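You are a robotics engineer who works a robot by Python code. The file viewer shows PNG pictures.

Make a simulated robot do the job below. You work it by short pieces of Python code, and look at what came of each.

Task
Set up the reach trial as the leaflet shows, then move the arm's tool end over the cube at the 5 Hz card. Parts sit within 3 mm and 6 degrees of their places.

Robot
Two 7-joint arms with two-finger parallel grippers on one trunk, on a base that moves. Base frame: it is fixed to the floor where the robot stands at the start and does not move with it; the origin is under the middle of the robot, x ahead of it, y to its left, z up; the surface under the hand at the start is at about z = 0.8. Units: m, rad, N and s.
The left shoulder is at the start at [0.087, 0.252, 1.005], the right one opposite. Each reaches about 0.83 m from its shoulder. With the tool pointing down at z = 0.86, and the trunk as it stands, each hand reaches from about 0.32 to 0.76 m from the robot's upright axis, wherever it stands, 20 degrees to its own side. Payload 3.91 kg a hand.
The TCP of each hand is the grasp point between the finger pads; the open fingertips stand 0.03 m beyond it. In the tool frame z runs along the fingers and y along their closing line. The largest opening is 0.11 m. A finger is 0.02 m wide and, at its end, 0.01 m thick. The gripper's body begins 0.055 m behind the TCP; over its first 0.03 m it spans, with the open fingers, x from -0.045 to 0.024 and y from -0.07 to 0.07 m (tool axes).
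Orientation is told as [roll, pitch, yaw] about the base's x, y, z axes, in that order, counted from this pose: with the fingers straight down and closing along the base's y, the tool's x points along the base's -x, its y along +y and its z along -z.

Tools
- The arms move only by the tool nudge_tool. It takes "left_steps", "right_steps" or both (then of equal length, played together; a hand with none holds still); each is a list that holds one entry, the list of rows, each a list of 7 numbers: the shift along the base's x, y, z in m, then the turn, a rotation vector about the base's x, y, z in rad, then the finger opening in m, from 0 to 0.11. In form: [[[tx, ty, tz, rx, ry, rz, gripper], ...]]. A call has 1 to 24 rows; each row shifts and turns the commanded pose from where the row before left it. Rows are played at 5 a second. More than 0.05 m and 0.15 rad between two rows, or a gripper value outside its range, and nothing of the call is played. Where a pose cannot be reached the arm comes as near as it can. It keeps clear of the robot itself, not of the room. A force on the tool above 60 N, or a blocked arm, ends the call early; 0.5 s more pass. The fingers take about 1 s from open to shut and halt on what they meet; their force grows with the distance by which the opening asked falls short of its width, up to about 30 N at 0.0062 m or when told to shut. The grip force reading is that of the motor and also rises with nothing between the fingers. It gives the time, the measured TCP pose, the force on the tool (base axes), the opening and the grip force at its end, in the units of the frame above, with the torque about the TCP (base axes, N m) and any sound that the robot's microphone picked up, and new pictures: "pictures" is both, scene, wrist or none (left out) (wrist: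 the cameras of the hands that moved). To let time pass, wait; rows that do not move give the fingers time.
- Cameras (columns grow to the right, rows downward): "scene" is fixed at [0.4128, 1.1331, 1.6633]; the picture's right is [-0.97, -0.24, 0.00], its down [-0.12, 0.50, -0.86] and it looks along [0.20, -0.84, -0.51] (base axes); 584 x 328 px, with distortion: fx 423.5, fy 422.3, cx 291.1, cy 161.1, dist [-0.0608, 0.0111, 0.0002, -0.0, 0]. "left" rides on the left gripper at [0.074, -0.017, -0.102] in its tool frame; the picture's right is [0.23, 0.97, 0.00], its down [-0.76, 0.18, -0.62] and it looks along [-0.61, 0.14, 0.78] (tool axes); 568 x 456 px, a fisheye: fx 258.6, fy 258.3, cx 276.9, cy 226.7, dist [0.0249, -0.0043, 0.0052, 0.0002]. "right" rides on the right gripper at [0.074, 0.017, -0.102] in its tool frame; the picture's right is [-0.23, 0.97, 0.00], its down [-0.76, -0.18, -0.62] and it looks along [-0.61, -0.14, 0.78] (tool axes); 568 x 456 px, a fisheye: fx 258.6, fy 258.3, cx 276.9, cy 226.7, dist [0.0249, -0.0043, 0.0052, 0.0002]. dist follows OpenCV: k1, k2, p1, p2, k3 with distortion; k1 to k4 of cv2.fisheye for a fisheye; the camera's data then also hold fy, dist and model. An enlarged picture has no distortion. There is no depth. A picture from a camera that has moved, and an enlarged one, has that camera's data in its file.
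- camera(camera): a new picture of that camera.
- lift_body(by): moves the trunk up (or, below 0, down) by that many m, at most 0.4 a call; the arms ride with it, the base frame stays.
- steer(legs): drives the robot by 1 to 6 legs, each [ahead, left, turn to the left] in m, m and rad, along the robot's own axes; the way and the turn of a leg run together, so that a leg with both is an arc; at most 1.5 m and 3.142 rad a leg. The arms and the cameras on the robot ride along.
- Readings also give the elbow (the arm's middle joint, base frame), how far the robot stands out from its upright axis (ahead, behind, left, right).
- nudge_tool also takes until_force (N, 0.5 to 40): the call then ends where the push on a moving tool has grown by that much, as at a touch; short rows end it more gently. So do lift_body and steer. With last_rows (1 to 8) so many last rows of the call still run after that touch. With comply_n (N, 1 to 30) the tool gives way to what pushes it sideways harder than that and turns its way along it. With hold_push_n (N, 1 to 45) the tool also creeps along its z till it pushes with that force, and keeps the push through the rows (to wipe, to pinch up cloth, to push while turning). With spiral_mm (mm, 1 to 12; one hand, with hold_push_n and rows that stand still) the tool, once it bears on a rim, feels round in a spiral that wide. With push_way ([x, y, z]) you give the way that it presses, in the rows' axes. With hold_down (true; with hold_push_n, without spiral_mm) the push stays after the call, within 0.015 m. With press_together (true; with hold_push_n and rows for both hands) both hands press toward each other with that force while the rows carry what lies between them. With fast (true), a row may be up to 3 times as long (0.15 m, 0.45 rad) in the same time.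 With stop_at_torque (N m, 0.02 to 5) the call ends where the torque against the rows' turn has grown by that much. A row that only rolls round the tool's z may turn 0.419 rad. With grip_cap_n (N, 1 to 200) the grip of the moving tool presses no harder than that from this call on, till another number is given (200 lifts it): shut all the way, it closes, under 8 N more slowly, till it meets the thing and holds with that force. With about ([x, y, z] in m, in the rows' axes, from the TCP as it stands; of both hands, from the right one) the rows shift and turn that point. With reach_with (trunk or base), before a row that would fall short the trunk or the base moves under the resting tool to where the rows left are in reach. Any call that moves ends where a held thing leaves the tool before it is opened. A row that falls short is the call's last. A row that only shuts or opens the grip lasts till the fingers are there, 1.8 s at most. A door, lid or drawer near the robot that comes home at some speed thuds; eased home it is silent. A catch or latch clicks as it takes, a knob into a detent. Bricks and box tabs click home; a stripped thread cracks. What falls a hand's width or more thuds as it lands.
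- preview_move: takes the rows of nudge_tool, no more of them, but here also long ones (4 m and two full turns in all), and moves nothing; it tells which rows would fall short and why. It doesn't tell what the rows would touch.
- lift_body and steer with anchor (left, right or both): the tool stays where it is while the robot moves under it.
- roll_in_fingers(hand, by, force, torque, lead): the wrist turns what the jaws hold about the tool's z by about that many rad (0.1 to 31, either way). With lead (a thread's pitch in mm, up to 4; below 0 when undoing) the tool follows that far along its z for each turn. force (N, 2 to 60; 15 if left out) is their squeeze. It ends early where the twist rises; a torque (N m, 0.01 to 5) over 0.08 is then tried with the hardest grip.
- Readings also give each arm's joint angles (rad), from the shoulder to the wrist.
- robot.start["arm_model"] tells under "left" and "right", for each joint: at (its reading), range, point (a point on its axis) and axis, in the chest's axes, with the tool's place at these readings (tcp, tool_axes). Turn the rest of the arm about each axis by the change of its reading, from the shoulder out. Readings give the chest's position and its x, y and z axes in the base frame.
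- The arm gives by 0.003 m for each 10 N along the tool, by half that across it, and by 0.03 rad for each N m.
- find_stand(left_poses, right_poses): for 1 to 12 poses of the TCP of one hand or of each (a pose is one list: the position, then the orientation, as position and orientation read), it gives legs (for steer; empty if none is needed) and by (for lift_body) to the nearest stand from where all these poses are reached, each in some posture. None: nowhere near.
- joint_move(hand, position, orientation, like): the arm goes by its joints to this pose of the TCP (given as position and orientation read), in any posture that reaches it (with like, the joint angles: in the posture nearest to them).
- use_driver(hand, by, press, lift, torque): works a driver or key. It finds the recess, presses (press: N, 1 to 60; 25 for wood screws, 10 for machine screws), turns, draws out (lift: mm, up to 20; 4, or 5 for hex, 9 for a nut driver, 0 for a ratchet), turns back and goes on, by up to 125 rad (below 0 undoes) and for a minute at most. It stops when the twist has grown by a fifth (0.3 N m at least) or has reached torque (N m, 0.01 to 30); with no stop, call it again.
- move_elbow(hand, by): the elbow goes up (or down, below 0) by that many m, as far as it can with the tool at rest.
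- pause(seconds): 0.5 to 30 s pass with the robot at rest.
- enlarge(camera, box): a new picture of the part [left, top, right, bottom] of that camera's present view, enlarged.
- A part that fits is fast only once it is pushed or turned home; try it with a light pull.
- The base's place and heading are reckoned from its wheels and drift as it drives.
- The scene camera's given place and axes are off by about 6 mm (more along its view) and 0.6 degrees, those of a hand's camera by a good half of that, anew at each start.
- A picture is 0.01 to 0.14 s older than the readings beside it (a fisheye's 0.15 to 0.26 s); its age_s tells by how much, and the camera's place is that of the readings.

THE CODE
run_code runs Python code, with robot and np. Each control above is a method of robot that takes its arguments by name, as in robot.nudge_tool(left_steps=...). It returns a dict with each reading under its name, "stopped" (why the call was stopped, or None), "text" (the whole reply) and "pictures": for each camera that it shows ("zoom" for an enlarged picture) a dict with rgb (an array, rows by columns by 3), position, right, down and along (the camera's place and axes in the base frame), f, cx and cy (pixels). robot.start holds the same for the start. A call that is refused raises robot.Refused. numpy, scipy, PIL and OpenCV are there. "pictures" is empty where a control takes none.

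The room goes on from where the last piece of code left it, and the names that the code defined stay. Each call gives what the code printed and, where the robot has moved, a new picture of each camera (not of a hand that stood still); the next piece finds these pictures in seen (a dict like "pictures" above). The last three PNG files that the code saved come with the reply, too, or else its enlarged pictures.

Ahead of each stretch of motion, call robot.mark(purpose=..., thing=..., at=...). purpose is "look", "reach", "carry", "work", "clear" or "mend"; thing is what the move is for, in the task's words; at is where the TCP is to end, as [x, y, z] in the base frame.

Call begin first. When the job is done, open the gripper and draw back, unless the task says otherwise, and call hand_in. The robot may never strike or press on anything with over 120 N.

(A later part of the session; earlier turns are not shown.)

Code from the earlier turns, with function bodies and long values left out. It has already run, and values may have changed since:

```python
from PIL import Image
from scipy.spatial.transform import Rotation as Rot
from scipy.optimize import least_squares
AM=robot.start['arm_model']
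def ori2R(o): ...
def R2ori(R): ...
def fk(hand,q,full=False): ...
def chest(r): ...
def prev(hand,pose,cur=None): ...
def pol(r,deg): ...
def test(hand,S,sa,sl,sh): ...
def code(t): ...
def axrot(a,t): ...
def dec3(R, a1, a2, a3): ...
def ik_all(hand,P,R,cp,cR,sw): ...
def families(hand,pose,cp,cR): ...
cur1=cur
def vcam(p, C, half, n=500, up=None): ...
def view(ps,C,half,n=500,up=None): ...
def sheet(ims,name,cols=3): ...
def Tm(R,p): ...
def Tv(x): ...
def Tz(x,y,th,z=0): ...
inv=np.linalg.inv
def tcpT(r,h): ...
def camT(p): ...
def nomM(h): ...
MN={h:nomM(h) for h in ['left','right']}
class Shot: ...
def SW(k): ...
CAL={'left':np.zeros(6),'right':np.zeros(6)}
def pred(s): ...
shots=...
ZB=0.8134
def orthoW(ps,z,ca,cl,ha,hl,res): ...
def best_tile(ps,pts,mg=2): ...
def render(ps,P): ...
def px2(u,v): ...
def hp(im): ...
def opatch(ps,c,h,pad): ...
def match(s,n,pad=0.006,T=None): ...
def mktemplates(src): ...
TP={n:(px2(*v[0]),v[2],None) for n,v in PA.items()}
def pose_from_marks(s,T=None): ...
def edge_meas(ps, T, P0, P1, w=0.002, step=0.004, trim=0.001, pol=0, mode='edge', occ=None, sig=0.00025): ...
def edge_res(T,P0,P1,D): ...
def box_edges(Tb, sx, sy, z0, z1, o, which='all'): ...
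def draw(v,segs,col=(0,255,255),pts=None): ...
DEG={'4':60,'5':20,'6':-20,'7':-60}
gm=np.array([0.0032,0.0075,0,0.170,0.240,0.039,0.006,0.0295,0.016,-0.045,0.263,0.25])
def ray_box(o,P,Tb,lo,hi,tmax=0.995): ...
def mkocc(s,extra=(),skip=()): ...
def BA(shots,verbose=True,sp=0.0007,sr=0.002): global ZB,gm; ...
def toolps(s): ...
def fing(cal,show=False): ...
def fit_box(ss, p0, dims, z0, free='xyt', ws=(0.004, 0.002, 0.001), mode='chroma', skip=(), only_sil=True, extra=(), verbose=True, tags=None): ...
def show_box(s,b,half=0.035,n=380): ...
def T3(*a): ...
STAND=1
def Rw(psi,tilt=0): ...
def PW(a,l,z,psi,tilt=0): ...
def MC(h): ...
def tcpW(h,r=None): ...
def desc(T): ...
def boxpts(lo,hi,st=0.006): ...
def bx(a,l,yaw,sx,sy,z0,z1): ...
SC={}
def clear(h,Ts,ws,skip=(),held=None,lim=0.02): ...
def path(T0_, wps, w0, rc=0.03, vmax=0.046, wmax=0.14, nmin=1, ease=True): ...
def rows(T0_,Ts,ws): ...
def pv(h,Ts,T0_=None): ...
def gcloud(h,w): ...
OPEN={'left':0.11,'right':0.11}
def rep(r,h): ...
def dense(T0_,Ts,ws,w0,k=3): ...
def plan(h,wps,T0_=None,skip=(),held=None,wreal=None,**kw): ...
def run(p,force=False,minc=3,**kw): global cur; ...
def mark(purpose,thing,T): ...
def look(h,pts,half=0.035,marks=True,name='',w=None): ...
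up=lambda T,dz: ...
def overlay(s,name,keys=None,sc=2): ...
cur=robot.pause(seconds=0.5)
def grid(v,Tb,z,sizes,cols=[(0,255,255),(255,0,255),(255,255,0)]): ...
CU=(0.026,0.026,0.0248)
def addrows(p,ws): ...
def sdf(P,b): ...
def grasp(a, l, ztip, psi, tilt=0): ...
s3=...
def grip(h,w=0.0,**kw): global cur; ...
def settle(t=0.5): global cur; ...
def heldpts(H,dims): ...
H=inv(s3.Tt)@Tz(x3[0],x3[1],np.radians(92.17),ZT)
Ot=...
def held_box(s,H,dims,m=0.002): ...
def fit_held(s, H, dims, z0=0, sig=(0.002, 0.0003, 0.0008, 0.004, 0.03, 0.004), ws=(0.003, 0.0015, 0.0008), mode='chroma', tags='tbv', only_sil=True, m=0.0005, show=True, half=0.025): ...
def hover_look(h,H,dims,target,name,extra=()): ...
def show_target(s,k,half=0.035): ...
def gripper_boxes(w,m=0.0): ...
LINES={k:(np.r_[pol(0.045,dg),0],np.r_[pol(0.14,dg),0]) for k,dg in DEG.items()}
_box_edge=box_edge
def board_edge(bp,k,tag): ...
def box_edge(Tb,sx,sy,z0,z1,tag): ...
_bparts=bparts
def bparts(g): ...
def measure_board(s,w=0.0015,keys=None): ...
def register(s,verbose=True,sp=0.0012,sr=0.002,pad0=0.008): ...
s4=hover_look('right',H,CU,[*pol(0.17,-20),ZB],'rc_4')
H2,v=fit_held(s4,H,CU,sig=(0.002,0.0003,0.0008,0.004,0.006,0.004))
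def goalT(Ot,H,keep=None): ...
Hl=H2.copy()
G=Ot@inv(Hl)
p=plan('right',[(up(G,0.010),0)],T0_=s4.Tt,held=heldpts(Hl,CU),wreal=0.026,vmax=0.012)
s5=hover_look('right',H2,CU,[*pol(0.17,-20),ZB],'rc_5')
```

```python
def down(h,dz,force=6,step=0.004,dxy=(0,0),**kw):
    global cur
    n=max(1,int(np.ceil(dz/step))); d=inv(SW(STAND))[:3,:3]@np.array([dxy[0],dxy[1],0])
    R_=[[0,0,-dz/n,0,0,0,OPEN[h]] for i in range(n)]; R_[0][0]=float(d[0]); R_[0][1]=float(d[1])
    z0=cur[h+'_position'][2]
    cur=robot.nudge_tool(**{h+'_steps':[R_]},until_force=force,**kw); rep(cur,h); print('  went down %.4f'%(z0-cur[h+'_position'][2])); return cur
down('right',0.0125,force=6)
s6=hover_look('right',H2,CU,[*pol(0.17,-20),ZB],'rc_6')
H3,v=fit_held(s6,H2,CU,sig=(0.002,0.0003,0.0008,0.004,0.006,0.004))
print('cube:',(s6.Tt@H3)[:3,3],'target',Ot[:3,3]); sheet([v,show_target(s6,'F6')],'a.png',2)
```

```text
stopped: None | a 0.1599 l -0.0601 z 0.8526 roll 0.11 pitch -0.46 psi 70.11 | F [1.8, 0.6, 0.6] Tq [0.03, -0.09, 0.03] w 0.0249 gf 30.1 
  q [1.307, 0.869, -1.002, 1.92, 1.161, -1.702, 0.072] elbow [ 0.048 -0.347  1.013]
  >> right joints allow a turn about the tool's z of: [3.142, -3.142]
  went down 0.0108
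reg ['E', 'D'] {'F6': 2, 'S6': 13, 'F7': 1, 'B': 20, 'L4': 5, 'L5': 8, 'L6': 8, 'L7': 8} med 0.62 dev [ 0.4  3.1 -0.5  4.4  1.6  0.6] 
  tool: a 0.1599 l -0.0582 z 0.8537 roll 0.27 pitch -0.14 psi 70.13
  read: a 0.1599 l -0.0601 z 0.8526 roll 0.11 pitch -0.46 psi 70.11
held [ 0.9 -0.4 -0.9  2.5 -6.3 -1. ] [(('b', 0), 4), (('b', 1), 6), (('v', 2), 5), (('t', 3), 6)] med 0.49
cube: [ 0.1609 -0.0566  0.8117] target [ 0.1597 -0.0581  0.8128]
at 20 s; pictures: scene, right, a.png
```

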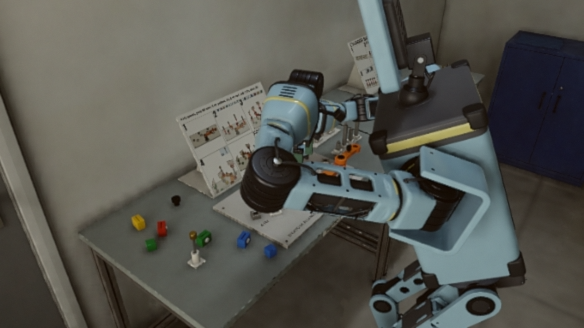

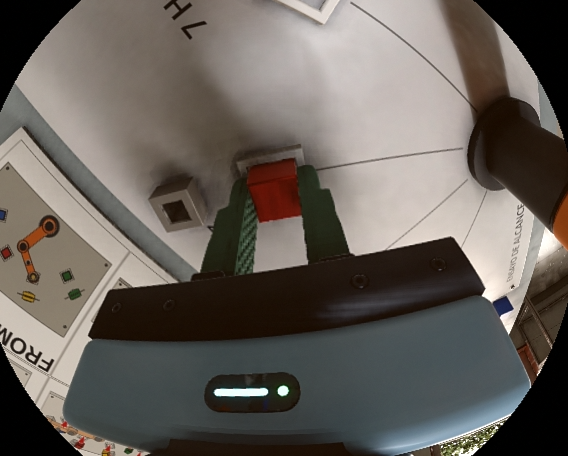

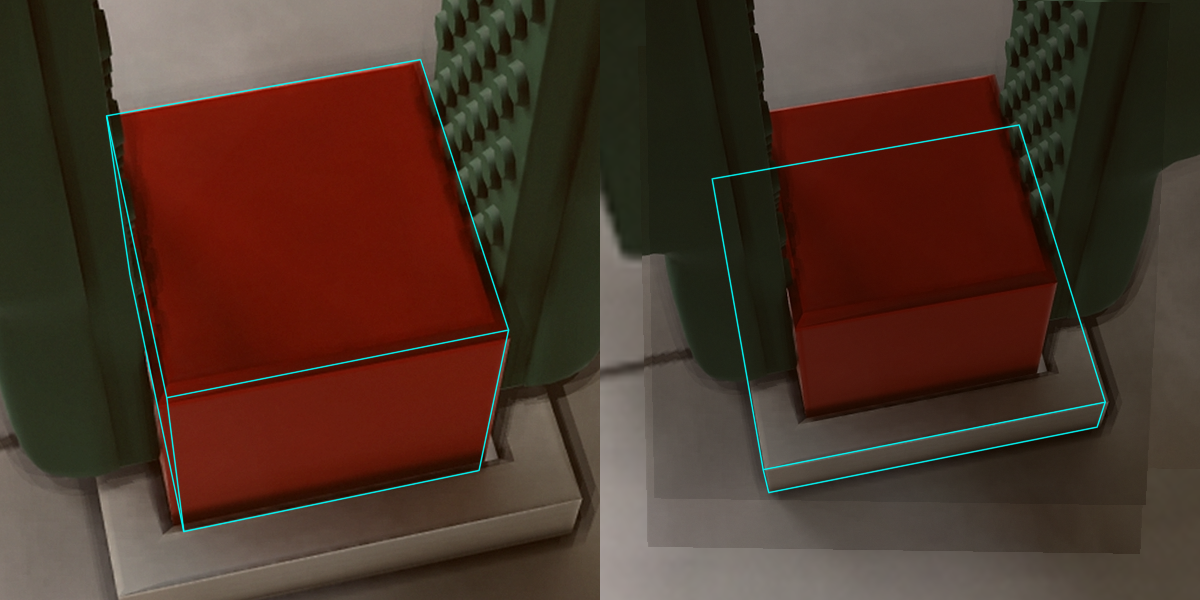

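```python
print(cur['text'])
settle(); rep(cur,'right')
s6=hover_look('right',H2,CU,[*pol(0.17,-20),ZB],'rc_6')
print('cube:',(s6.Tt@H2)[:3,3],'target',Ot[:3,3])
```

```text
time: 19.7
left_position: [0.5991, 0.2163, 1.1147]
left_orientation: [0.0, 0.001, -0.001]
left_wrist_force: [0.7, 0.0, -0.1]
left_wrist_torque: [0.01, -0.04, -0.03]
left_grip_width: 0.1103
left_grip_force: 0.1
left_joint angles: [2.258, 0.468, -1.323, 2.073, 1.941, -1.77, 1.669]
left_elbow: [0.6023, 0.5198, 1.2336]
right_position: [0.7032, -0.1265, 0.8526]
right_orientation: [0.002, -0.008, 0.823]
right_wrist_force: [1.8, 0.6, 0.6]
right_wrist_torque: [0.03, -0.09, 0.03]
right_grip_width: 0.0249
right_grip_force: 30.1
right_joint angles: [1.307, 0.869, -1.002, 1.92, 1.161, -1.702, 0.072]
right_elbow: [0.4878, -0.3474, 1.013]
right joints allow a turn about the tool's z of: [3.142, -3.142]
trunk travel left (down, up): [-0.413, 0.101]
robot x, y, heading: [0.2422, 0.1425, 0.002]
stands out: [0.52, 0.285, 0.443, 0.568]
chest position: [0.2833, 0.1417, 1.1598]
chest axes: [[0.9033, -0.001, -0.4289], [0.0011, 1.0, 0.0], [0.4289, -0.0005, 0.9033]]
stopped: None | a 0.1599 l -0.0601 z 0.8525 roll 0.11 pitch -0.40 psi 70.16 | F [3.0, 0.8, 0.9] Tq [0.02, -0.07, 0.08] w 0.0249 gf 30.1 
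  q [1.307, 0.869, -1.002, 1.92, 1.161, -1.7, 0.072] elbow [ 0.049 -0.349  1.012]
reg ['E', 'D'] {'F6': 2, 'S6': 13, 'F7': 1, 'B': 20, 'L4': 5, 'L5': 8, 'L6': 7, 'L7': 8} med 0.63 dev [0.5 1.8 0.5 2.4 1.4 0. ] 
  tool: a 0.1597 l -0.0583 z 0.8522 roll 0.20 pitch -0.26 psi 70.17
  read: a 0.1599 l -0.0601 z 0.8525 roll 0.11 pitch -0.40 psi 70.16
cube: [ 0.1601 -0.0574  0.8112] target [ 0.1597 -0.0581  0.8128]
at 20 s; pictures: scene, 625_zoom.png, 626_zoom.png, 627_zoom.png
```

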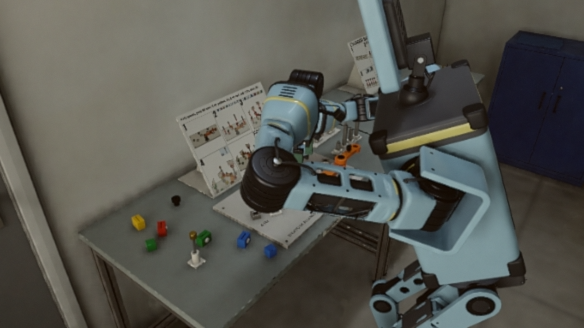

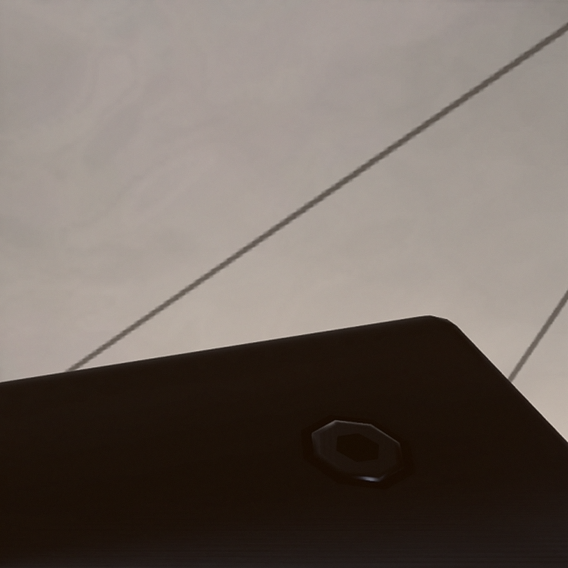

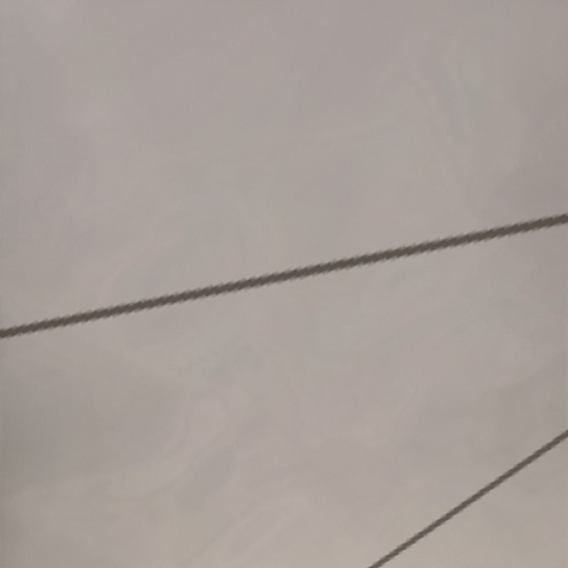

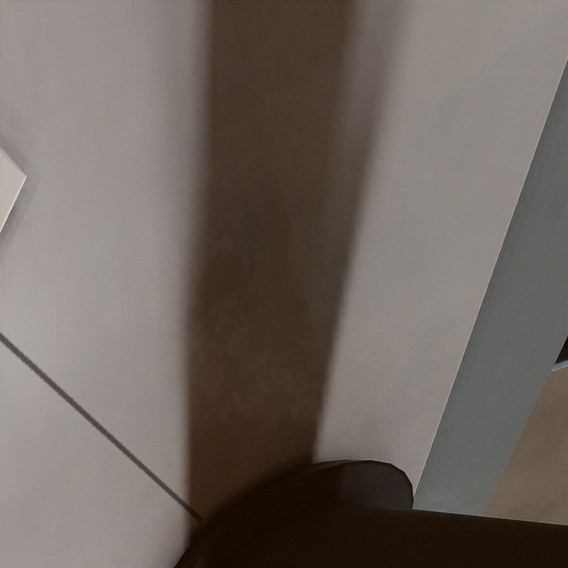

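```python
down('right',0.004,force=4,step=0.002)
settle(); rep(cur,'right')
s6=hover_look('right',H2,CU,[*pol(0.17,-20),ZB],'rc_6')
print('cube:',(s6.Tt@H2)[:3,3],'target',Ot[:3,3]); sheet([show_target(s6,'F6')],'a.png',1)
```

```text
stopped: stopped in row 2 (right hand): the force on the tool changed by as much as was asked; the commanded pose now lies on the row's line, as far along as the tool got | a 0.1597 l -0.0600 z 0.8523 roll 0.00 pitch -0.40 psi 70.11 | F [0.3, -0.1, 0.2] Tq [0.0, -0.04, 0.01] w 0.0249 gf 29.9 
  q [1.307, 0.869, -1.002, 1.922, 1.157, -1.7, 0.072] elbow [ 0.051 -0.349  1.012]
  >> right joints allow a turn about the tool's z of: [3.142, -3.142]
  >> stopped in row 2 (right hand): the force on the tool changed by as much as was asked; the commanded pose now lies on the row's line, as far along as the tool got
  went down 0.0002
stopped: None | a 0.1597 l -0.0601 z 0.8523 roll -0.06 pitch -0.52 psi 70.11 | F [1.6, 0.2, -0.7] Tq [0.01, -0.12, 0.03] w 0.0249 gf 30.8 
  q [1.306, 0.871, -1.002, 1.925, 1.155, -1.698, 0.072] elbow [ 0.047 -0.347  1.012]
reg ['E', 'D'] {'F6': 2, 'S6': 13, 'F7': 1, 'B': 19, 'L4': 5, 'L5': 8, 'L6': 7, 'L7': 8} med 0.54 dev [ 0.4  1.2  1.7  2.  -0.6 -2.3] 
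  tool: a 0.1595 l -0.0584 z 0.8520 roll -0.06 pitch -0.50 psi 70.21
  read: a 0.1597 l -0.0601 z 0.8523 roll -0.06 pitch -0.52 psi 70.11
cube: [ 0.1601 -0.0574  0.811 ] target [ 0.1597 -0.0581  0.8128]
at 22 s; pictures: scene, a.png
```

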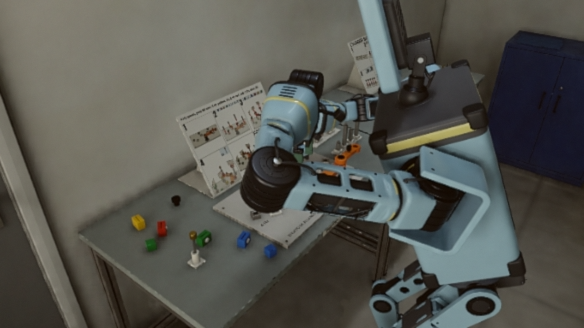

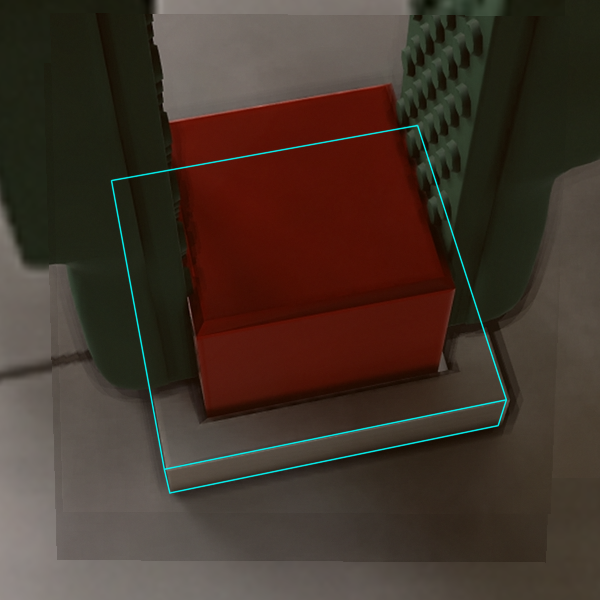

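```python
for q_ in (s4,s5,s6): shots.append(q_)
BA(shots,sp=0.001,sr=0.002); fing(CAL,True)
for q_ in (s4,s5,s6):
    q_.Tt=q_.T@inv(MC('right')); E=inv(SW(1)@q_.rd)@q_.Tt; print('vs reading',np.round(E[:3,3]*1000,1),np.round(Rot.from_matrix(E[:3,:3]).as_rotvec()*1000,1))
def simik(h,q,Ts,r=None,Wt=np.ones(7),sub=4):
    cp,cR=chest(r or cur); Tc=inv(SW(STAND)@Tm(cR,cp)); q=np.array(q,float); out=[]; rg=np.array(AM[h]['range'])
    for T in Ts:
        G_=Tc@T
        for it in range(12):
            P,R,pts,axs=fk(h,q,True); e=np.r_[G_[:3,3]-P,Rot.from_matrix(G_[:3,:3]@R.T).as_rotvec()]
            if np.abs(e).max()<2e-4: break
            J=np.vstack([np.cross(axs,P-pts).T,axs.T])*Wt
            dq=Wt*(J.T@np.linalg.solve(J@J.T+1e-5*np.eye(6),e)); dq*=min(1,0.1/np.abs(dq).max()); q=np.clip(q+dq,rg[:,0],rg[:,1])
        pts=fk(h,q,True)[2]; Wp=(inv(Tc)[:3]@np.c_[pts,np.ones(7)].T).T
        out.append((q.copy(),Wp[1],Wp[3],Wp[5]))
    return out
T_=s3.Tt; G=Ot@inv(H); Ts,_=path(T_,[(up(T_,0.03),0),(PW(0.075,-0.285,0.955,92),0),(PW(0.14,-0.15,0.945,78),0),(up(G,0.06),0),(up(G,0.032),0)],0,rc=0.03)
o=simik('right',[1.031,1.768,-1.168,2.372,1.253,-1.052,-0.482],Ts); print(o[-1][0],o[-1][2]); print('real [1.367, 0.86, -0.984, 1.939, 1.208, -1.772, 0.098] elbow [ 0.059 -0.344  1.024]')
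Ts,_=path(SW(1)@tcpT(cur1,'right'),[(PW(0.0144,-0.369,1.0,3),0),(PW(0.0144,-0.369,0.89,3),0)],0,rc=0.06)
o=simik('right',cur1['right_joint angles'],Ts); print(o[-1][0],o[-1][2]); print('real [1.201, 2.11, -1.353, 2.382, 1.475, -0.942, 0.702] elbow [-0.192 -0.516  1.263]')
```

```text
med 0.26332929864851184 gm [ 0.      0.      0.      0.1701  0.235   0.0378  0.0069  0.0277  0.0161 -0.0438  0.264   0.2491] ZB 0.813031597996664
{'left': array([-0.0018, -0.0023,  0.0027, -0.0016, -0.004 , -0.0024]), 'right': array([ 0.0004,  0.0013, -0.0012,  0.001 ,  0.005 , -0.0013])} {0: array([-0.0015, -0.0006, -0.0006]), 1: array([0.0013, 0.0009, 0.0011]), 11: array([-0.005 , -0.009 ,  0.0003]), 12: array([-0.0079, -0.0108, -0.0004])}
R0 [-0.6 -0.2 -0.3 -0.9  1.5 -0.5]
L0 [ 0.4  0.9  0.1 -0.1 -0.1  0.2]
R1 [-0.   0.1 -0.2 -0.4  1.9  1.3]
L1 [-0.   0.1 -0.1  0.4  0.2  0.2]
L2 [-1.2 -0.  -0.6 -1.3 -1.   0.2]
rc_4 [ 0.   0.1  0.4  0.1 -0.2 -0.5]
rc_5 [ 1.2 -0.3  1.2  1.3 -0.9 -0.4]
rc_6 [-0.3 -0.1  0.2  0.5 -0.9 -0.8]
finger dims off [-0.0003 -0.0001 -0.    ] [ 0.3  0.3  0.3  0.1 -0.7 -0.3 -0.2  0.  -0.1 -0.1  0.3 -0.2 -0.4  0.6 -0.  -0.1 -0.2 -0.1  0.6 -0.3  0.4  0.1 -0.   0.1 -0.6 -0.1 -0.1]
vs reading [ 1.2  0.5 -1.9] [-1.3 -1.5  0.1]
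vs reading [ 0.5 -0.3 -0.6] [-3.5  0.3  0.5]
vs reading [ 0.3  0.5 -0.2] [-0.3 -1.4 -0.4]
[ 1.3208  0.8565 -0.9202  1.9541  1.1906 -1.8     0.0851] [ 0.0536 -0.3426  1.0142]
real [1.367, 0.86, -0.984, 1.939, 1.208, -1.772, 0.098] elbow [ 0.059 -0.344  1.024]
[ 1.1959  2.1138 -1.3468  2.3807  1.4825 -0.9413  0.6926] [-0.1872 -0.5144  1.263 ]
real [1.201, 2.11, -1.353, 2.382, 1.475, -0.942, 0.702] elbow [-0.192 -0.516  1.263]
at 22 s; pictures: none, as the robot has not moved
```

```python
ZT=ZB-0.012
def armclear(sim,lim=0.04,skip=()):
    out={}
    for i,(q,S,E,Wr) in enumerate(sim):
        for nm,P,rad in (('upper',np.linspace(S,E,12),0.06),('elbow',E[None],0.075),('fore',np.linspace(E,Wr,12)[:-1],0.068)):
            for k,b in SC.items():
                if k in skip: continue
                d=sdf(P,b).min()-rad
                if d<lim and d<out.get((nm,k),(9,))[0]: out[nm,k]=(d,i)
    return {p+'/'+k:(round(float(d)*1000,1),i) for (p,k),(d,i) in sorted(out.items(),key=lambda t:t[1][0])}
def plan(h,wps,T0_=None,skip=(),held=None,wreal=None,**kw):
    T0_=tcpW(h) if T0_ is None else T0_
    Ts,ws=path(T0_,wps,OPEN[h],**kw)
    D,wd=dense(T0_,Ts,ws,OPEN[h])
    c=clear(h,D,wd if wreal is None else wreal,skip,held)
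    sim=simik(h,cur[h+'_joint angles'],Ts); ca=armclear(sim); rg=np.array(AM[h]['range']); Q=np.array([s[0] for s in sim])
    mg=np.minimum(Q-rg[:,0],rg[:,1]-Q).min(0)
    R_=rows(T0_,Ts,ws)
    t=robot.preview_move(**{h+'_steps':[R_[:24]]})['text']
    print(len(R_),'rows;',t,'; clearance',c,'arm',ca,'elbow end',np.round(sim[-1][2],3),'tight joints',{j+1:round(float(m),2) for j,m in enumerate(mg) if m<0.15})
    return dict(h=h,rows=R_,ok='every row' in t,minc=min([v[0] for v in c.values()]+[v[0]-10 for v in ca.values()]+[99]),Ts=Ts)
def rehearse(h,legs,q=None,T=None,r=None):
    q=np.array(cur[h+'_joint angles'] if q is None else q); T=tcpW(h) if T is None else T; rg=np.array(AM[h]['range'])
    for nm,wps in legs:
        Ts,_=path(T,[(w,0) for w in wps],0,rc=0.03); sim=simik(h,q,Ts,r); q=sim[-1][0]; T=Ts[-1]; Q=np.array([s[0] for s in sim]); mg=np.minimum(Q-rg[:,0],rg[:,1]-Q).min(0)
        print(nm,'q',np.round(q,2),'E',np.round(sim[-1][2],3),armclear(sim),{j+1:round(float(m),2) for j,m in enumerate(mg) if m<0.15})
    return q,T
SC['rcube']=bx(*pol(0.17,-20),-20,0.026,0.026,ZB,ZB+0.026)
Gy=grasp(0.385,-0.282,ZT+0.0098,49.5,10); Py=grasp(*pol(0.17,20),ZB+0.0098,20,10)
def post(a,l,z,psi): return PW(a,l,z,psi)
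legs=[('ycube',[up(tcpW('right'),0.09),up(Gy,0.11),Gy]),('f5',[up(Gy,0.11),up(Py,0.1),Py]),
('p100',[up(Py,0.12),PW(0.135,-0.375,0.99,0),PW(0.135,-0.375,0.905,0)]),('s6',[PW(0.135,-0.375,0.99,0),PW(*pol(.235,-20),0.98,-20),PW(*pol(.235,-20),0.911,-20)]),
('p40',[PW(*pol(.235,-20),0.98,-20),PW(0.135,-0.325,0.96,0),PW(0.135,-0.325,0.858,0)]),('s5',[PW(0.135,-0.325,1.0,0),PW(*pol(.235,20),1.0,20),PW(*pol(.235,20),0.864,20)]),
('p60',[PW(*pol(.235,20),0.99,20),PW(0.135,-0.425,0.98,0),PW(0.135,-0.425,0.87,0)]),('s4',[PW(0.135,-0.425,1.0,0),PW(*pol(.235,60),1.0,60),PW(*pol(.235,60),0.876,60)])]
SC['p100b']=bx(*pol(.235,-20),-20,0.014,0.014,ZB,ZB+0.108)
rehearse('right',legs); SC.pop('p100b')
```

```text
ycube q [ 1.42  0.94 -0.82  0.92  1.25 -1.41 -0.62] E [ 0.057 -0.362  1.047] {} {}
f5 q [ 1.35  0.57 -1.04  1.84  0.9  -1.74  1.08] E [ 0.066 -0.251  0.98 ] {'elbow/toyring': (2.2, 14), 'fore/toyring': (9.2, 14), 'elbow/toyfore': (9.4, 14), 'upper/toyring': (14.2, 14), 'fore/toyfore': (14.5, 14), 'fore/knob': (16.7, 14), 'upper/toyfore': (20.5, 14), 'elbow/knob': (30.5, 14), 'fore/toyel': (32.8, 14), 'upper/knob': (32.8, 14)} {6: 0.09}
p100 q [ 0.99  1.87 -0.94  2.    1.66 -1.13  0.61] E [-0.111 -0.509  1.224] {'elbow/toyring': (11.7, 0), 'elbow/toyfore': (18.2, 0), 'fore/toyring': (18.7, 0), 'upper/toyring': (23.4, 0), 'fore/toyfore': (25.2, 0), 'fore/knob': (26.4, 0), 'upper/toyfore': (28.9, 0), 'elbow/knob': (35.0, 0), 'upper/knob': (37.3, 0)} {6: 0.02}
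s6 q [ 1.35  0.81 -0.78  1.75  1.16 -1.89  1.44] E [ 0.061 -0.331  1.017] {} {6: 0.0}
p40 q [ 0.87  1.71 -0.86  2.04  1.49 -1.13  0.8 ] E [-0.079 -0.504  1.18 ] {} {6: 0.0}
s5 q [ 1.54  0.44 -1.1   1.4   1.1  -1.73  0.87] E [ 0.091 -0.197  1.019] {'elbow/knob': (34.9, 15), 'upper/knob': (38.8, 15), 'elbow/toyring': (39.1, 15)} {6: 0.0}
p60 q [ 1.13  1.85 -1.19  1.88  1.65 -1.05  0.45] E [-0.119 -0.515  1.209] {} {6: 0.02}
s4 q [ 1.62  0.16 -1.26  1.38  1.14 -1.72  0.49] E [ 0.079 -0.101  1.032] {} {6: 0.0}
at 22 s; pictures: none, as the robot has not moved
```

```python
def posture_at(h,T,qnear,zE,r=None):
    cp,cR=chest(r or cur); Tb=inv(SW(STAND))@T; best=None
    for sw in np.radians(np.arange(-60,100,1.0)):
        for q,mg,E in ik_all(h,Tb[:3,3],Tb[:3,:3],cp,cR,sw):
            if mg.min()<0: continue
            c=abs(E[2]-zE)*50+np.linalg.norm(q-qnear)*0.3
            if best is None or c<best[0]: best=(c,q,E)
    return best[1]
q,T=rehearse('right',[('yh',[up(tcpW('right'),0.09),up(Gy,0.11),up(Gy,0.06)])])
SC['p100b']=bx(*pol(.235,-20),-20,0.014,0.014,ZB,ZB+0.108)
for zE in (1.13,1.17):
    print('---',zE); q2=posture_at('right',T,q,zE); rehearse('right',[('y',[Gy])]+legs[1:],q2,T)
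SC.pop('p100b');
```

```text
yh q [ 1.5   0.98 -0.81  1.    1.26 -1.53 -0.57] E [ 0.059 -0.371  1.069] {} {}
--- 1.13
y q [ 1.79  1.01 -1.61  0.92  1.72 -1.17 -0.59] E [ 0.068 -0.37   1.105] {} {}
f5 q [ 1.88  0.65 -1.74  1.84  1.23 -1.32  1.31] E [ 0.111 -0.255  1.109] {} {}
p100 q [ 2.04  1.8  -1.77  2.    1.49 -1.42  0.61] E [-0.131 -0.524  1.144] {} {}
s6 q [ 1.98  0.96 -1.67  1.75  1.53 -1.45  1.54] E [ 0.081 -0.353  1.14 ] {} {}
p40 q [ 1.94  1.68 -1.83  2.04  1.42 -1.27  0.79] E [-0.092 -0.511  1.144] {} {}
s5 q [ 1.89  0.5  -1.67  1.4   1.49 -1.39  0.97] E [ 0.115 -0.204  1.11 ] {} {}
p60 q [ 2.01  1.84 -1.84  1.88  1.49 -1.3   0.45] E [-0.144 -0.527  1.144] {} {}
s4 q [ 1.9   0.18 -1.67  1.38  1.49 -1.43  0.56] E [ 0.1   -0.101  1.112] {} {}
--- 1.17
y q [ 2.04  0.97 -2.13  0.92  2.04 -1.02 -0.65] E [ 0.078 -0.359  1.141] {} {}
f5 q [ 2.27  0.5  -2.25  1.84  1.45 -0.94  1.41] E [ 0.113 -0.213  1.21 ] {} {}
p100 q [ 2.86  1.94 -2.36  2.    1.33 -1.7   0.56] E [-0.139 -0.513  1.062] {} {1: 0.04, 6: 0.14}
s6 q [ 2.46  0.81 -2.36  1.75  1.82 -1.09  1.51] E [ 0.083 -0.321  1.237] {} {1: 0.03, 3: 0.14, 6: 0.13}
p40 q [ 2.79  1.78 -2.57  2.04  1.34 -1.44  0.75] E [-0.106 -0.511  1.096] {} {1: 0.02, 3: 0.0}
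s5 q [ 2.21  0.38 -2.21  1.4   1.88 -1.06  0.92] E [ 0.114 -0.172  1.196] {} {1: 0.04, 3: 0.08}
p60 q [ 2.9   2.05 -2.38  1.88  1.22 -1.69  0.37] E [-0.161 -0.508  1.032] {} {1: 0.0, 3: 0.14, 6: 0.07}
s4 q [ 2.21  0.08 -2.13  1.38  1.89 -1.09  0.52] E [ 0.089 -0.073  1.199] {} {1: 0.0, 6: 0.03}
at 22 s; pictures: none, as the robot has not moved
```

```python
T_=s6.Tt; mark('clear','red cube',up(T_,0.09))
grip('right',0.042)
SC['ycube']=bx(0.385,-0.282,49.5,0.026,0.026,ZT,ZT+0.026)
Gy=grasp(0.385,-0.282,ZT+0.0098,49.5,10); mark('reach','yellow cube',Gy)
p=plan('right',[(up(T_,0.04),0.042),(PW(0.17,-0.09,0.95,66),0.046),(PW(0.30,-0.29,0.955,52,8),0.046),(Gy@Tz(0,0,0,-0.09),0.046),(Gy@Tz(0,0,0,-0.05),0.046)],T0_=T_,rc=0.03)
if run(p):
    cur=robot.move_elbow(hand='right',by=0.075); rep(cur,'right')
    s=look('right',[[0.385,-0.282,0.815]],marks=False); s.Tt=s.T@inv(MC('right')); print(desc(s.Tt))
    x,b=fit_box([s],(0.385,-0.282,np.radians(49.5)),CU,ZT,'xyt',ws=(0.005,0.003,0.002,0.001)); sheet([show_box(s,b,0.035,500)],'a.png',1)
```

```text
stopped: None | a 0.1595 l -0.0578 z 0.8514 roll 0.23 pitch -0.17 psi 70.19 | F [-0.3, 0.2, -0.1] Tq [0.02, 0.02, 0.0] w 0.0419 gf 0.0 
  q [1.307, 0.867, -1.004, 1.918, 1.161, -1.703, 0.07] elbow [ 0.05  -0.345  1.011]
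  >> right joints allow a turn about the tool's z of: [3.142, -3.142]
11 rows; every row is in reach ; clearance {'fing/rcube': (7.9, 1), 'fing/F6': (11.7, 0), 'fing/board': (18.6, 0), 'fing/S6': (19.1, 0)} arm {} elbow end [ 0.053 -0.378  1.064] tight joints {}
stopped: None | a 0.3760 l -0.2926 z 0.8881 roll 0.29 pitch -9.74 psi 49.28 | F [-1.3, 0.7, -0.3] Tq [-0.01, 0.01, 0.02] w 0.0457 gf 0.1 
  q [1.456, 0.995, -0.801, 1.011, 1.265, -1.508, -0.574] elbow [ 0.052 -0.377  1.066]
  >> right joints allow a turn about the tool's z of: [3.665, -2.443]
stopped: None | a 0.3761 l -0.2924 z 0.8882 roll 0.11 pitch -9.80 psi 49.16 | F [0.2, 0.2, 0.4] Tq [-0.01, 0.01, -0.02] w 0.0457 gf 0.0 
  q [1.988, 1.072, -1.803, 1.011, 1.792, -1.206, -0.559] elbow [ 0.061 -0.386  1.142]
a 0.3764 l -0.2927 z 0.8926 roll 0.32 pitch -9.77 psi 49.17
[ 0.3877 -0.28  ] 50.3 [0.026  0.026  0.0248 0.801 ] n 31 med 0.51
at 27 s; pictures: scene, right, a.png
```

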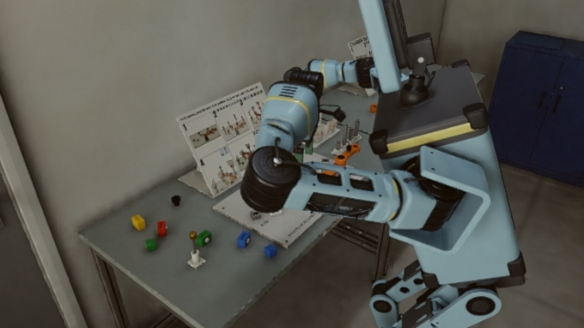

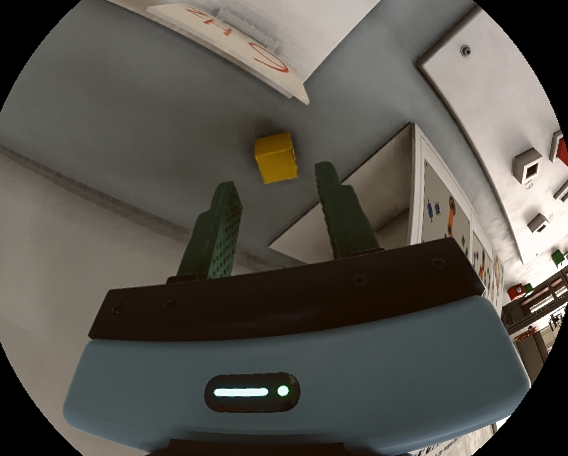

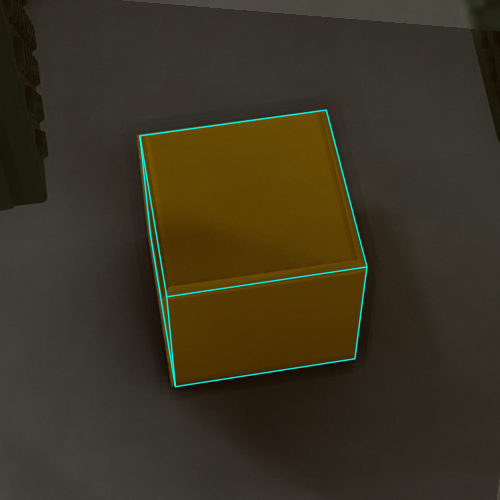

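```python
settle()
s=look('right',[[0.385,-0.282,0.815],[0.25,-0.235,ZB,0.04],[0.18,-0.245,ZB,0.04],[0.26,-0.15,ZB,0.04]],name='yc_h'); s.rd=tcpT(cur,'right'); print(s.vis, desc(s.T@inv(MC('right')))); print(desc(tcpW('right')))
cp,cR=chest(cur); P,R=fk('right',cur['right_joint angles']); print('fk',desc(SW(1)@Tm(cR@R,cp+cR@P)))
register(s,sp=0.002)
x,b=fit_box([s],(0.385,-0.282,np.radians(49.5)),CU,ZT,'xyt',ws=(0.005,0.003,0.002,0.001))
x2,b2=fit_box([s],x[:3],CU,ZT,'xytabh',ws=(0.002,0.001))
x3,b3=fit_box([s],x[:3],CU,ZT,'xytz',ws=(0.002,0.001))
sheet([show_box(s,b,0.035,500),show_target(s,'S6')[ 'rgb'][:500,:500]],'a.png',2)
```

```text
['5', '6', '7'] a 0.3764 l -0.2925 z 0.8925 roll 0.33 pitch -9.77 psi 49.20
a 0.3762 l -0.2923 z 0.8881 roll 0.11 pitch -9.80 psi 49.16
fk a 0.3766 l -0.2910 z 0.8906 roll 0.16 pitch -9.84 psi 49.25
reg [] {'S4': 3, 'F5': 15, 'S5': 16, 'F6': 2, 'S6': 16, 'B': 6} med 0.36 dev [-0.1 -1.5  0.5 -0.8 -0.6  0.2] 
  tool: a 0.3760 l -0.2930 z 0.8910 roll 0.31 pitch -9.81 psi 49.17
[ 0.3853 -0.2816] 49.6 [0.026  0.026  0.0248 0.801 ] n 31 med 0.90
[ 0.3858 -0.2813] 49.9 [0.0267 0.0258 0.0234 0.801 ] n 34 med 0.08
[ 0.3863 -0.2809] 50.1 [0.026  0.026  0.0248 0.7992] n 32 med 0.30
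at 27 s; pictures: scene, a.png
```

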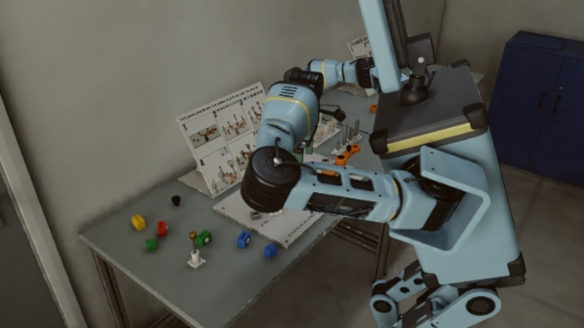

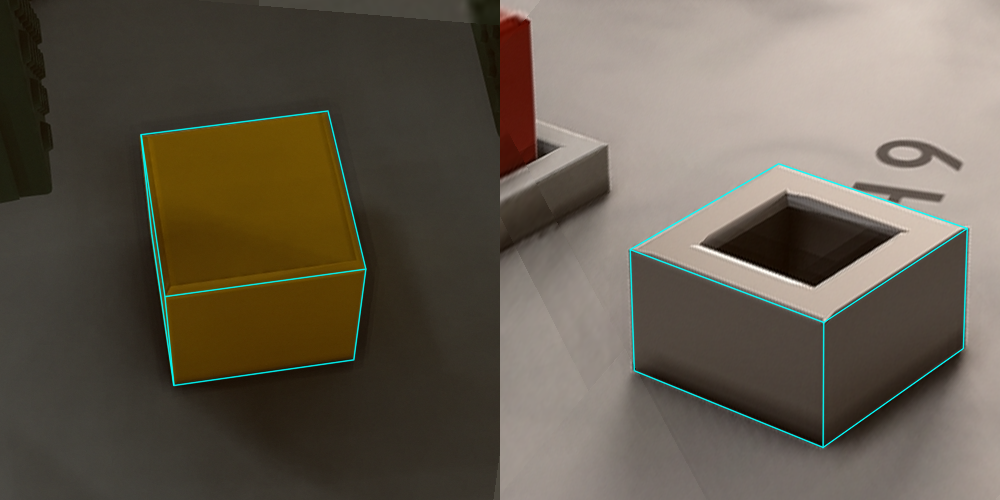

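```python
def fitcube(s,x0,z=None,ws=(0.005,0.003,0.002,0.001),free='xyt',**kw): return fit_box([s],x0[:3],(0.026,0.026,0.024),(ZT if z is None else z)+0.0008,free,ws=ws,**kw)
def fused(h,s=None):
    cp,cR=chest(cur); P,R=fk(h,cur[h+'_joint angles']); Ts=[SW(STAND)@Tm(cR@R,cp+cR@P),tcpW(h)]
    p=robot.camera(camera=h)['pictures'][h]; Ts.append(SW(STAND)@camT(p)@inv(MN[h]))
    return Tm(Rot.from_matrix([t[:3,:3] for t in Ts]).mean().as_matrix(),np.mean([t[:3,3] for t in Ts],0))
x,b=fitcube(s,x); G=grasp(x[0],x[1],ZT+0.0098,np.degrees(x[2]),10)
p=plan('right',[(G,0.046)],T0_=s.Tt,vmax=0.025)
if run(p):
    s2=look('right',[[x[0],x[1],0.815]],marks=False); s2.Tt=G; s2.T=G@MC('right'); print(desc(fused('right')),'|',desc(G))
    x2,b=fitcube(s2,x); sheet([show_box(s2,b,0.035,500)],'a.png',1)
    if np.linalg.norm(x2[:2]-x[:2])<0.003: w=grip('right')
```

```text
[ 0.3852 -0.2818] 49.6 [0.026  0.026  0.024  0.8018] n 31 med 0.23
4 rows; every row is in reach ; clearance {'body/leaf': (5.6, 11), 'fing/table': (9.9, 11), 'fing/ycube': (10.0, 11)} arm {} elbow end [ 0.071 -0.366  1.119] tight joints {}
stopped: None | a 0.3825 l -0.2830 z 0.8413 roll -0.17 pitch -9.74 psi 49.91 | F [0.0, -0.6, 0.1] Tq [0.0, 0.03, -0.01] w 0.0457 gf 0.1 
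  q [1.868, 0.998, -1.777, 0.909, 1.81, -1.122, -0.607] elbow [ 0.073 -0.364  1.118]
  >> right joints allow a turn about the tool's z of: [3.665, -2.269]
a 0.3828 l -0.2831 z 0.8417 roll -0.19 pitch -9.68 psi 49.87 | a 0.3827 l -0.2847 z 0.8421 roll 0.00 pitch -10.00 psi 49.63
[ 0.3842 -0.2826] 47.5 [0.026  0.026  0.024  0.8018] n 31 med 1.17
stopped: None | a 0.3827 l -0.2828 z 0.8413 roll -0.17 pitch -9.74 psi 49.91 | F [-1.5, 1.5, -0.3] Tq [-0.01, -0.01, 0.0] w 0.0247 gf 29.4 
  q [1.868, 0.998, -1.777, 0.909, 1.81, -1.122, -0.607] elbow [ 0.073 -0.364  1.118]
  >> right joints allow a turn about the tool's z of: [3.665, -2.269]
at 29 s; pictures: scene, right, a.png
```

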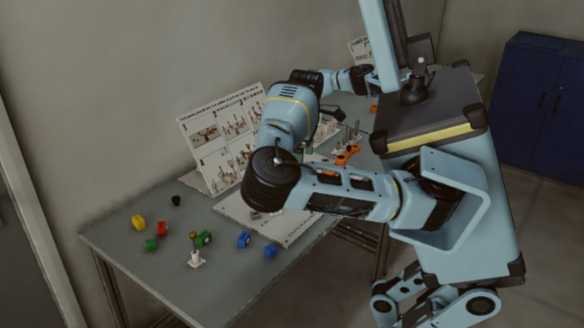

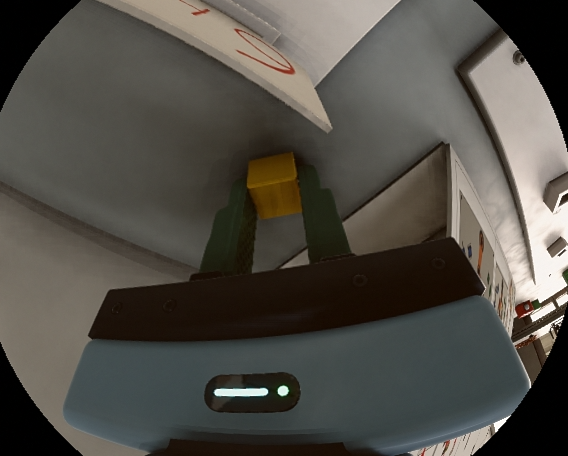

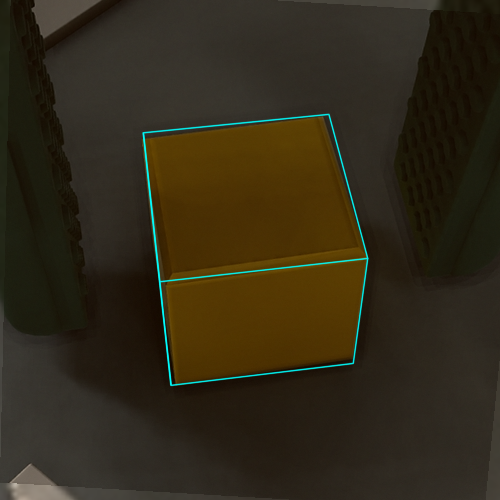

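```python
T_=fused('right'); T_[:3,:3]=G[:3,:3]
H=inv(G)@Tz(x2[0],x2[1],x[2],ZT); H[1,3]=0; print(H[:3,3])
SC.pop('ycube')
Ot=Tz(*pol(0.17,20),np.radians(20),ZB); Gp=Ot@inv(H); mark('carry','yellow cube',Gp)
CUh=(0.026,0.026,0.0248)
p=plan('right',[(T_@Tz(0,0,0,-0.09),0),(PW(0.29,-0.28,0.955,46,10),0),(PW(0.17,-0.08,0.945,28,10),0),(up(Gp,0.06),0),(up(Gp,0.025),0)],T0_=T_,held=heldpts(H,CU),wreal=0.026,rc=0.03,skip=['table'])
def cube_hover(h,H,Ot,key,name):
    settle(); s=hover_look(h,H,CU,Ot[:3,3],name)
    H2,v=fit_held(s,H,CU,z0=0.0008,sig=(0.002,0.0003,0.0006,0.004,0.006,0.004))
    print('cube:',(s.Tt@H2)[:3,3],'target',Ot[:3,3]); sheet([v,show_target(s,key)],'a.png',2); return s,H2
if run(p): s,H2=cube_hover('right',H,Ot,'F5','yc_5')
```

```text
[0.0046 0.     0.0409]
14 rows; every row is in reach ; clearance {'body/leaf': (4.4, 0), 'held/F5': (18.1, 41)} arm {} elbow end [ 0.113 -0.253  1.143] tight joints {}
stopped: None | a 0.1586 l 0.0579 z 0.8792 roll -0.11 pitch -9.68 psi 20.17 | F [-1.1, -0.6, -0.3] Tq [0.0, 0.01, 0.01] w 0.0247 gf 30.0 
  q [2.019, 0.639, -1.836, 1.854, 1.33, -1.272, 1.318] elbow [ 0.113 -0.251  1.146]
  >> right joints allow a turn about the tool's z of: [1.745, -4.363]
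reg ['4', '6', 'l4', 'l5', 'l6'] {'F4': 10, 'S4': 16, 'F5': 6, 'S5': 5, 'F6': 4, 'S6': 15, 'F7': 1, 'S7': 1, 'B': 27, 'L4': 4, 'L5': 6, 'L6': 8, 'L7': 4} med 0.36 dev [-1.5 -1.   0.9 -1.8  1.8  0.5] 
  tool: a 0.1582 l 0.0567 z 0.8796 roll -0.03 pitch -9.93 psi 20.23
  read: a 0.1586 l 0.0582 z 0.8791 roll -0.06 pitch -9.68 psi 20.23
held [ 1.3  0.  -0.2  0.5  0.6  0.6] [(('b', 0), 2), (('b', 1), 6), (('t', 2), 6), (('v', 2), 5), (('t', 3), 6)] med 0.20
cube: [0.1618 0.058  0.8383] target [0.1597 0.0581 0.813 ]
at 33 s; pictures: scene, right, a.png
```

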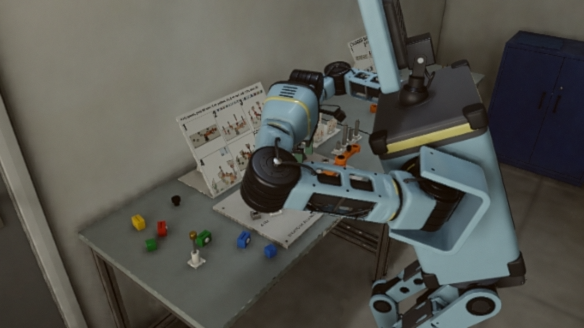

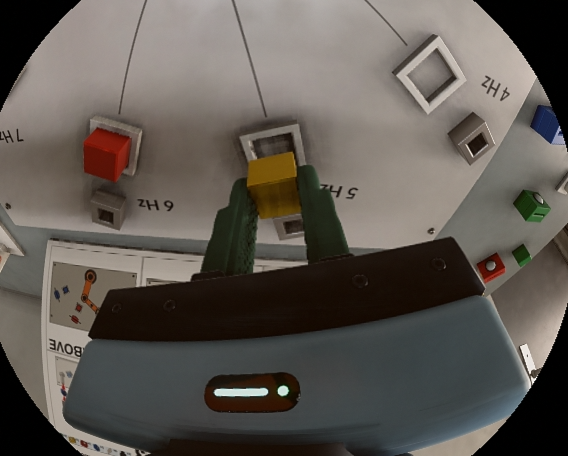

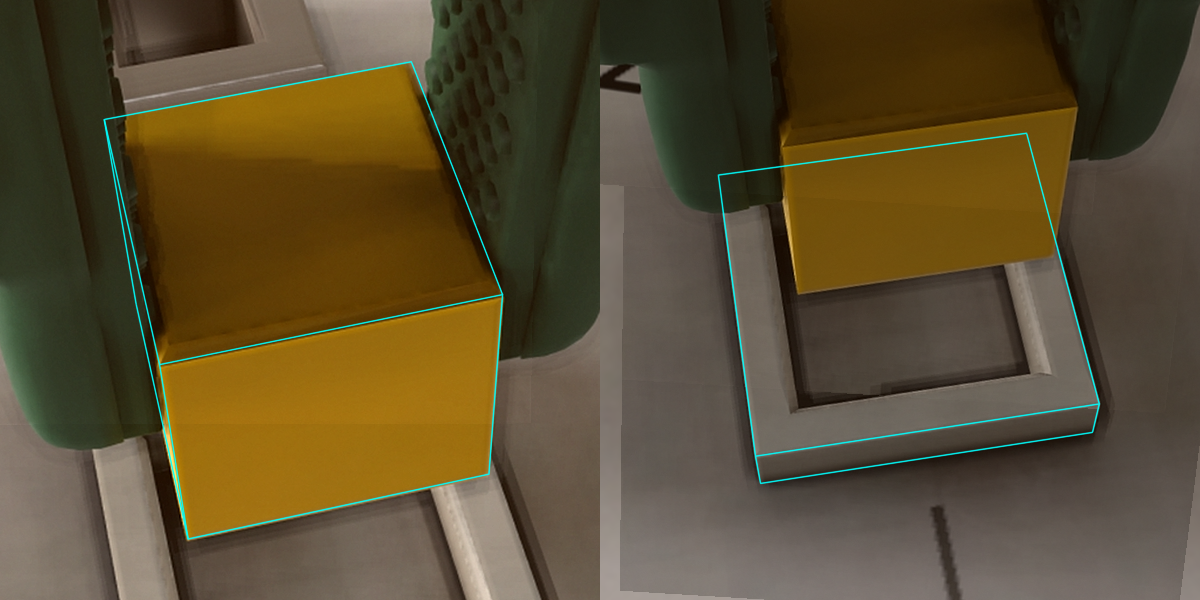

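```python
def insert(h,s,H,Ot,entry,over=0.004,force=6,rot=True,**kw):
    # entry: height of the goal's mouth above the seated pose
    global cur
    G=Ot@inv(H)
    if not rot:
        G=s.Tt.copy(); G[:3,3]+=Ot[:3,3]-(s.Tt@H)[:3,3]
    h0=s.Tt[2,3]-G[2,3]; h1=max(entry+0.004,h0-0.006); h1=min(h1,h0)
    n=int(np.ceil((h1+over)/0.005)); Ts=[up(G,h1)]+[up(G,h1-(h1+over)*(i+1)/n) for i in range(n)]
    R_=rows(s.Tt,Ts,[OPEN[h]]*len(Ts)); z0=cur[h+'_position'][2]
    cur=robot.nudge_tool(**{h+'_steps':[R_]},until_force=force,**kw); rep(cur,h)
    print('  went down %.4f of expected %.4f'%(z0-cur[h+'_position'][2],h0)); return h0-(z0-cur[h+'_position'][2])
shots.append(s)
left_=insert('right',s,H2,Ot,0.007)
s=hover_look('right',H2,CU,Ot[:3,3],'yc_6'); print('cube:',(s.Tt@H2)[:3,3],'target',Ot[:3,3]); sheet([show_target(s,'F5')],'a.png',1)
```

```text
stopped: stopped in row 6 (right hand): the force on the tool changed by as much as was asked; the commanded pose now lies on the row's line, as far along as the tool got | a 0.1568 l 0.0568 z 0.8532 roll -0.11 pitch -9.80 psi 19.71 | F [-0.4, 0.1, 0.0] Tq [0.0, 0.03, 0.0] w 0.0247 gf 30.2 
  q [1.984, 0.625, -1.869, 1.834, 1.286, -1.23, 1.34] elbow [ 0.115 -0.246  1.136]
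  >> right joints allow a turn about the tool's z of: [1.745, -4.363]
  >> stopped in row 6 (right hand): the force on the tool changed by as much as was asked; the commanded pose now lies on the row's line, as far along as the tool got
  went down 0.0259 of expected 0.0252
reg ['4', '6', 'l4', 'l5', 'l6'] {'F4': 10, 'S4': 16, 'F5': 2, 'S5': 9, 'F6': 4, 'S6': 16, 'B': 21, 'L4': 4, 'L5': 6, 'L6': 8} med 0.30 dev [-1.1 -0.6 -0.4 -2.6  0.5 -1.1] 
  tool: a 0.1565 l 0.0564 z 0.8542 roll -0.04 pitch -10.01 psi 19.80
  read: a 0.1568 l 0.0568 z 0.8532 roll -0.11 pitch -9.80 psi 19.71
cube: [0.1601 0.0577 0.8129] target [0.1597 0.0581 0.813 ]
at 35 s; pictures: scene, right, a.png
```

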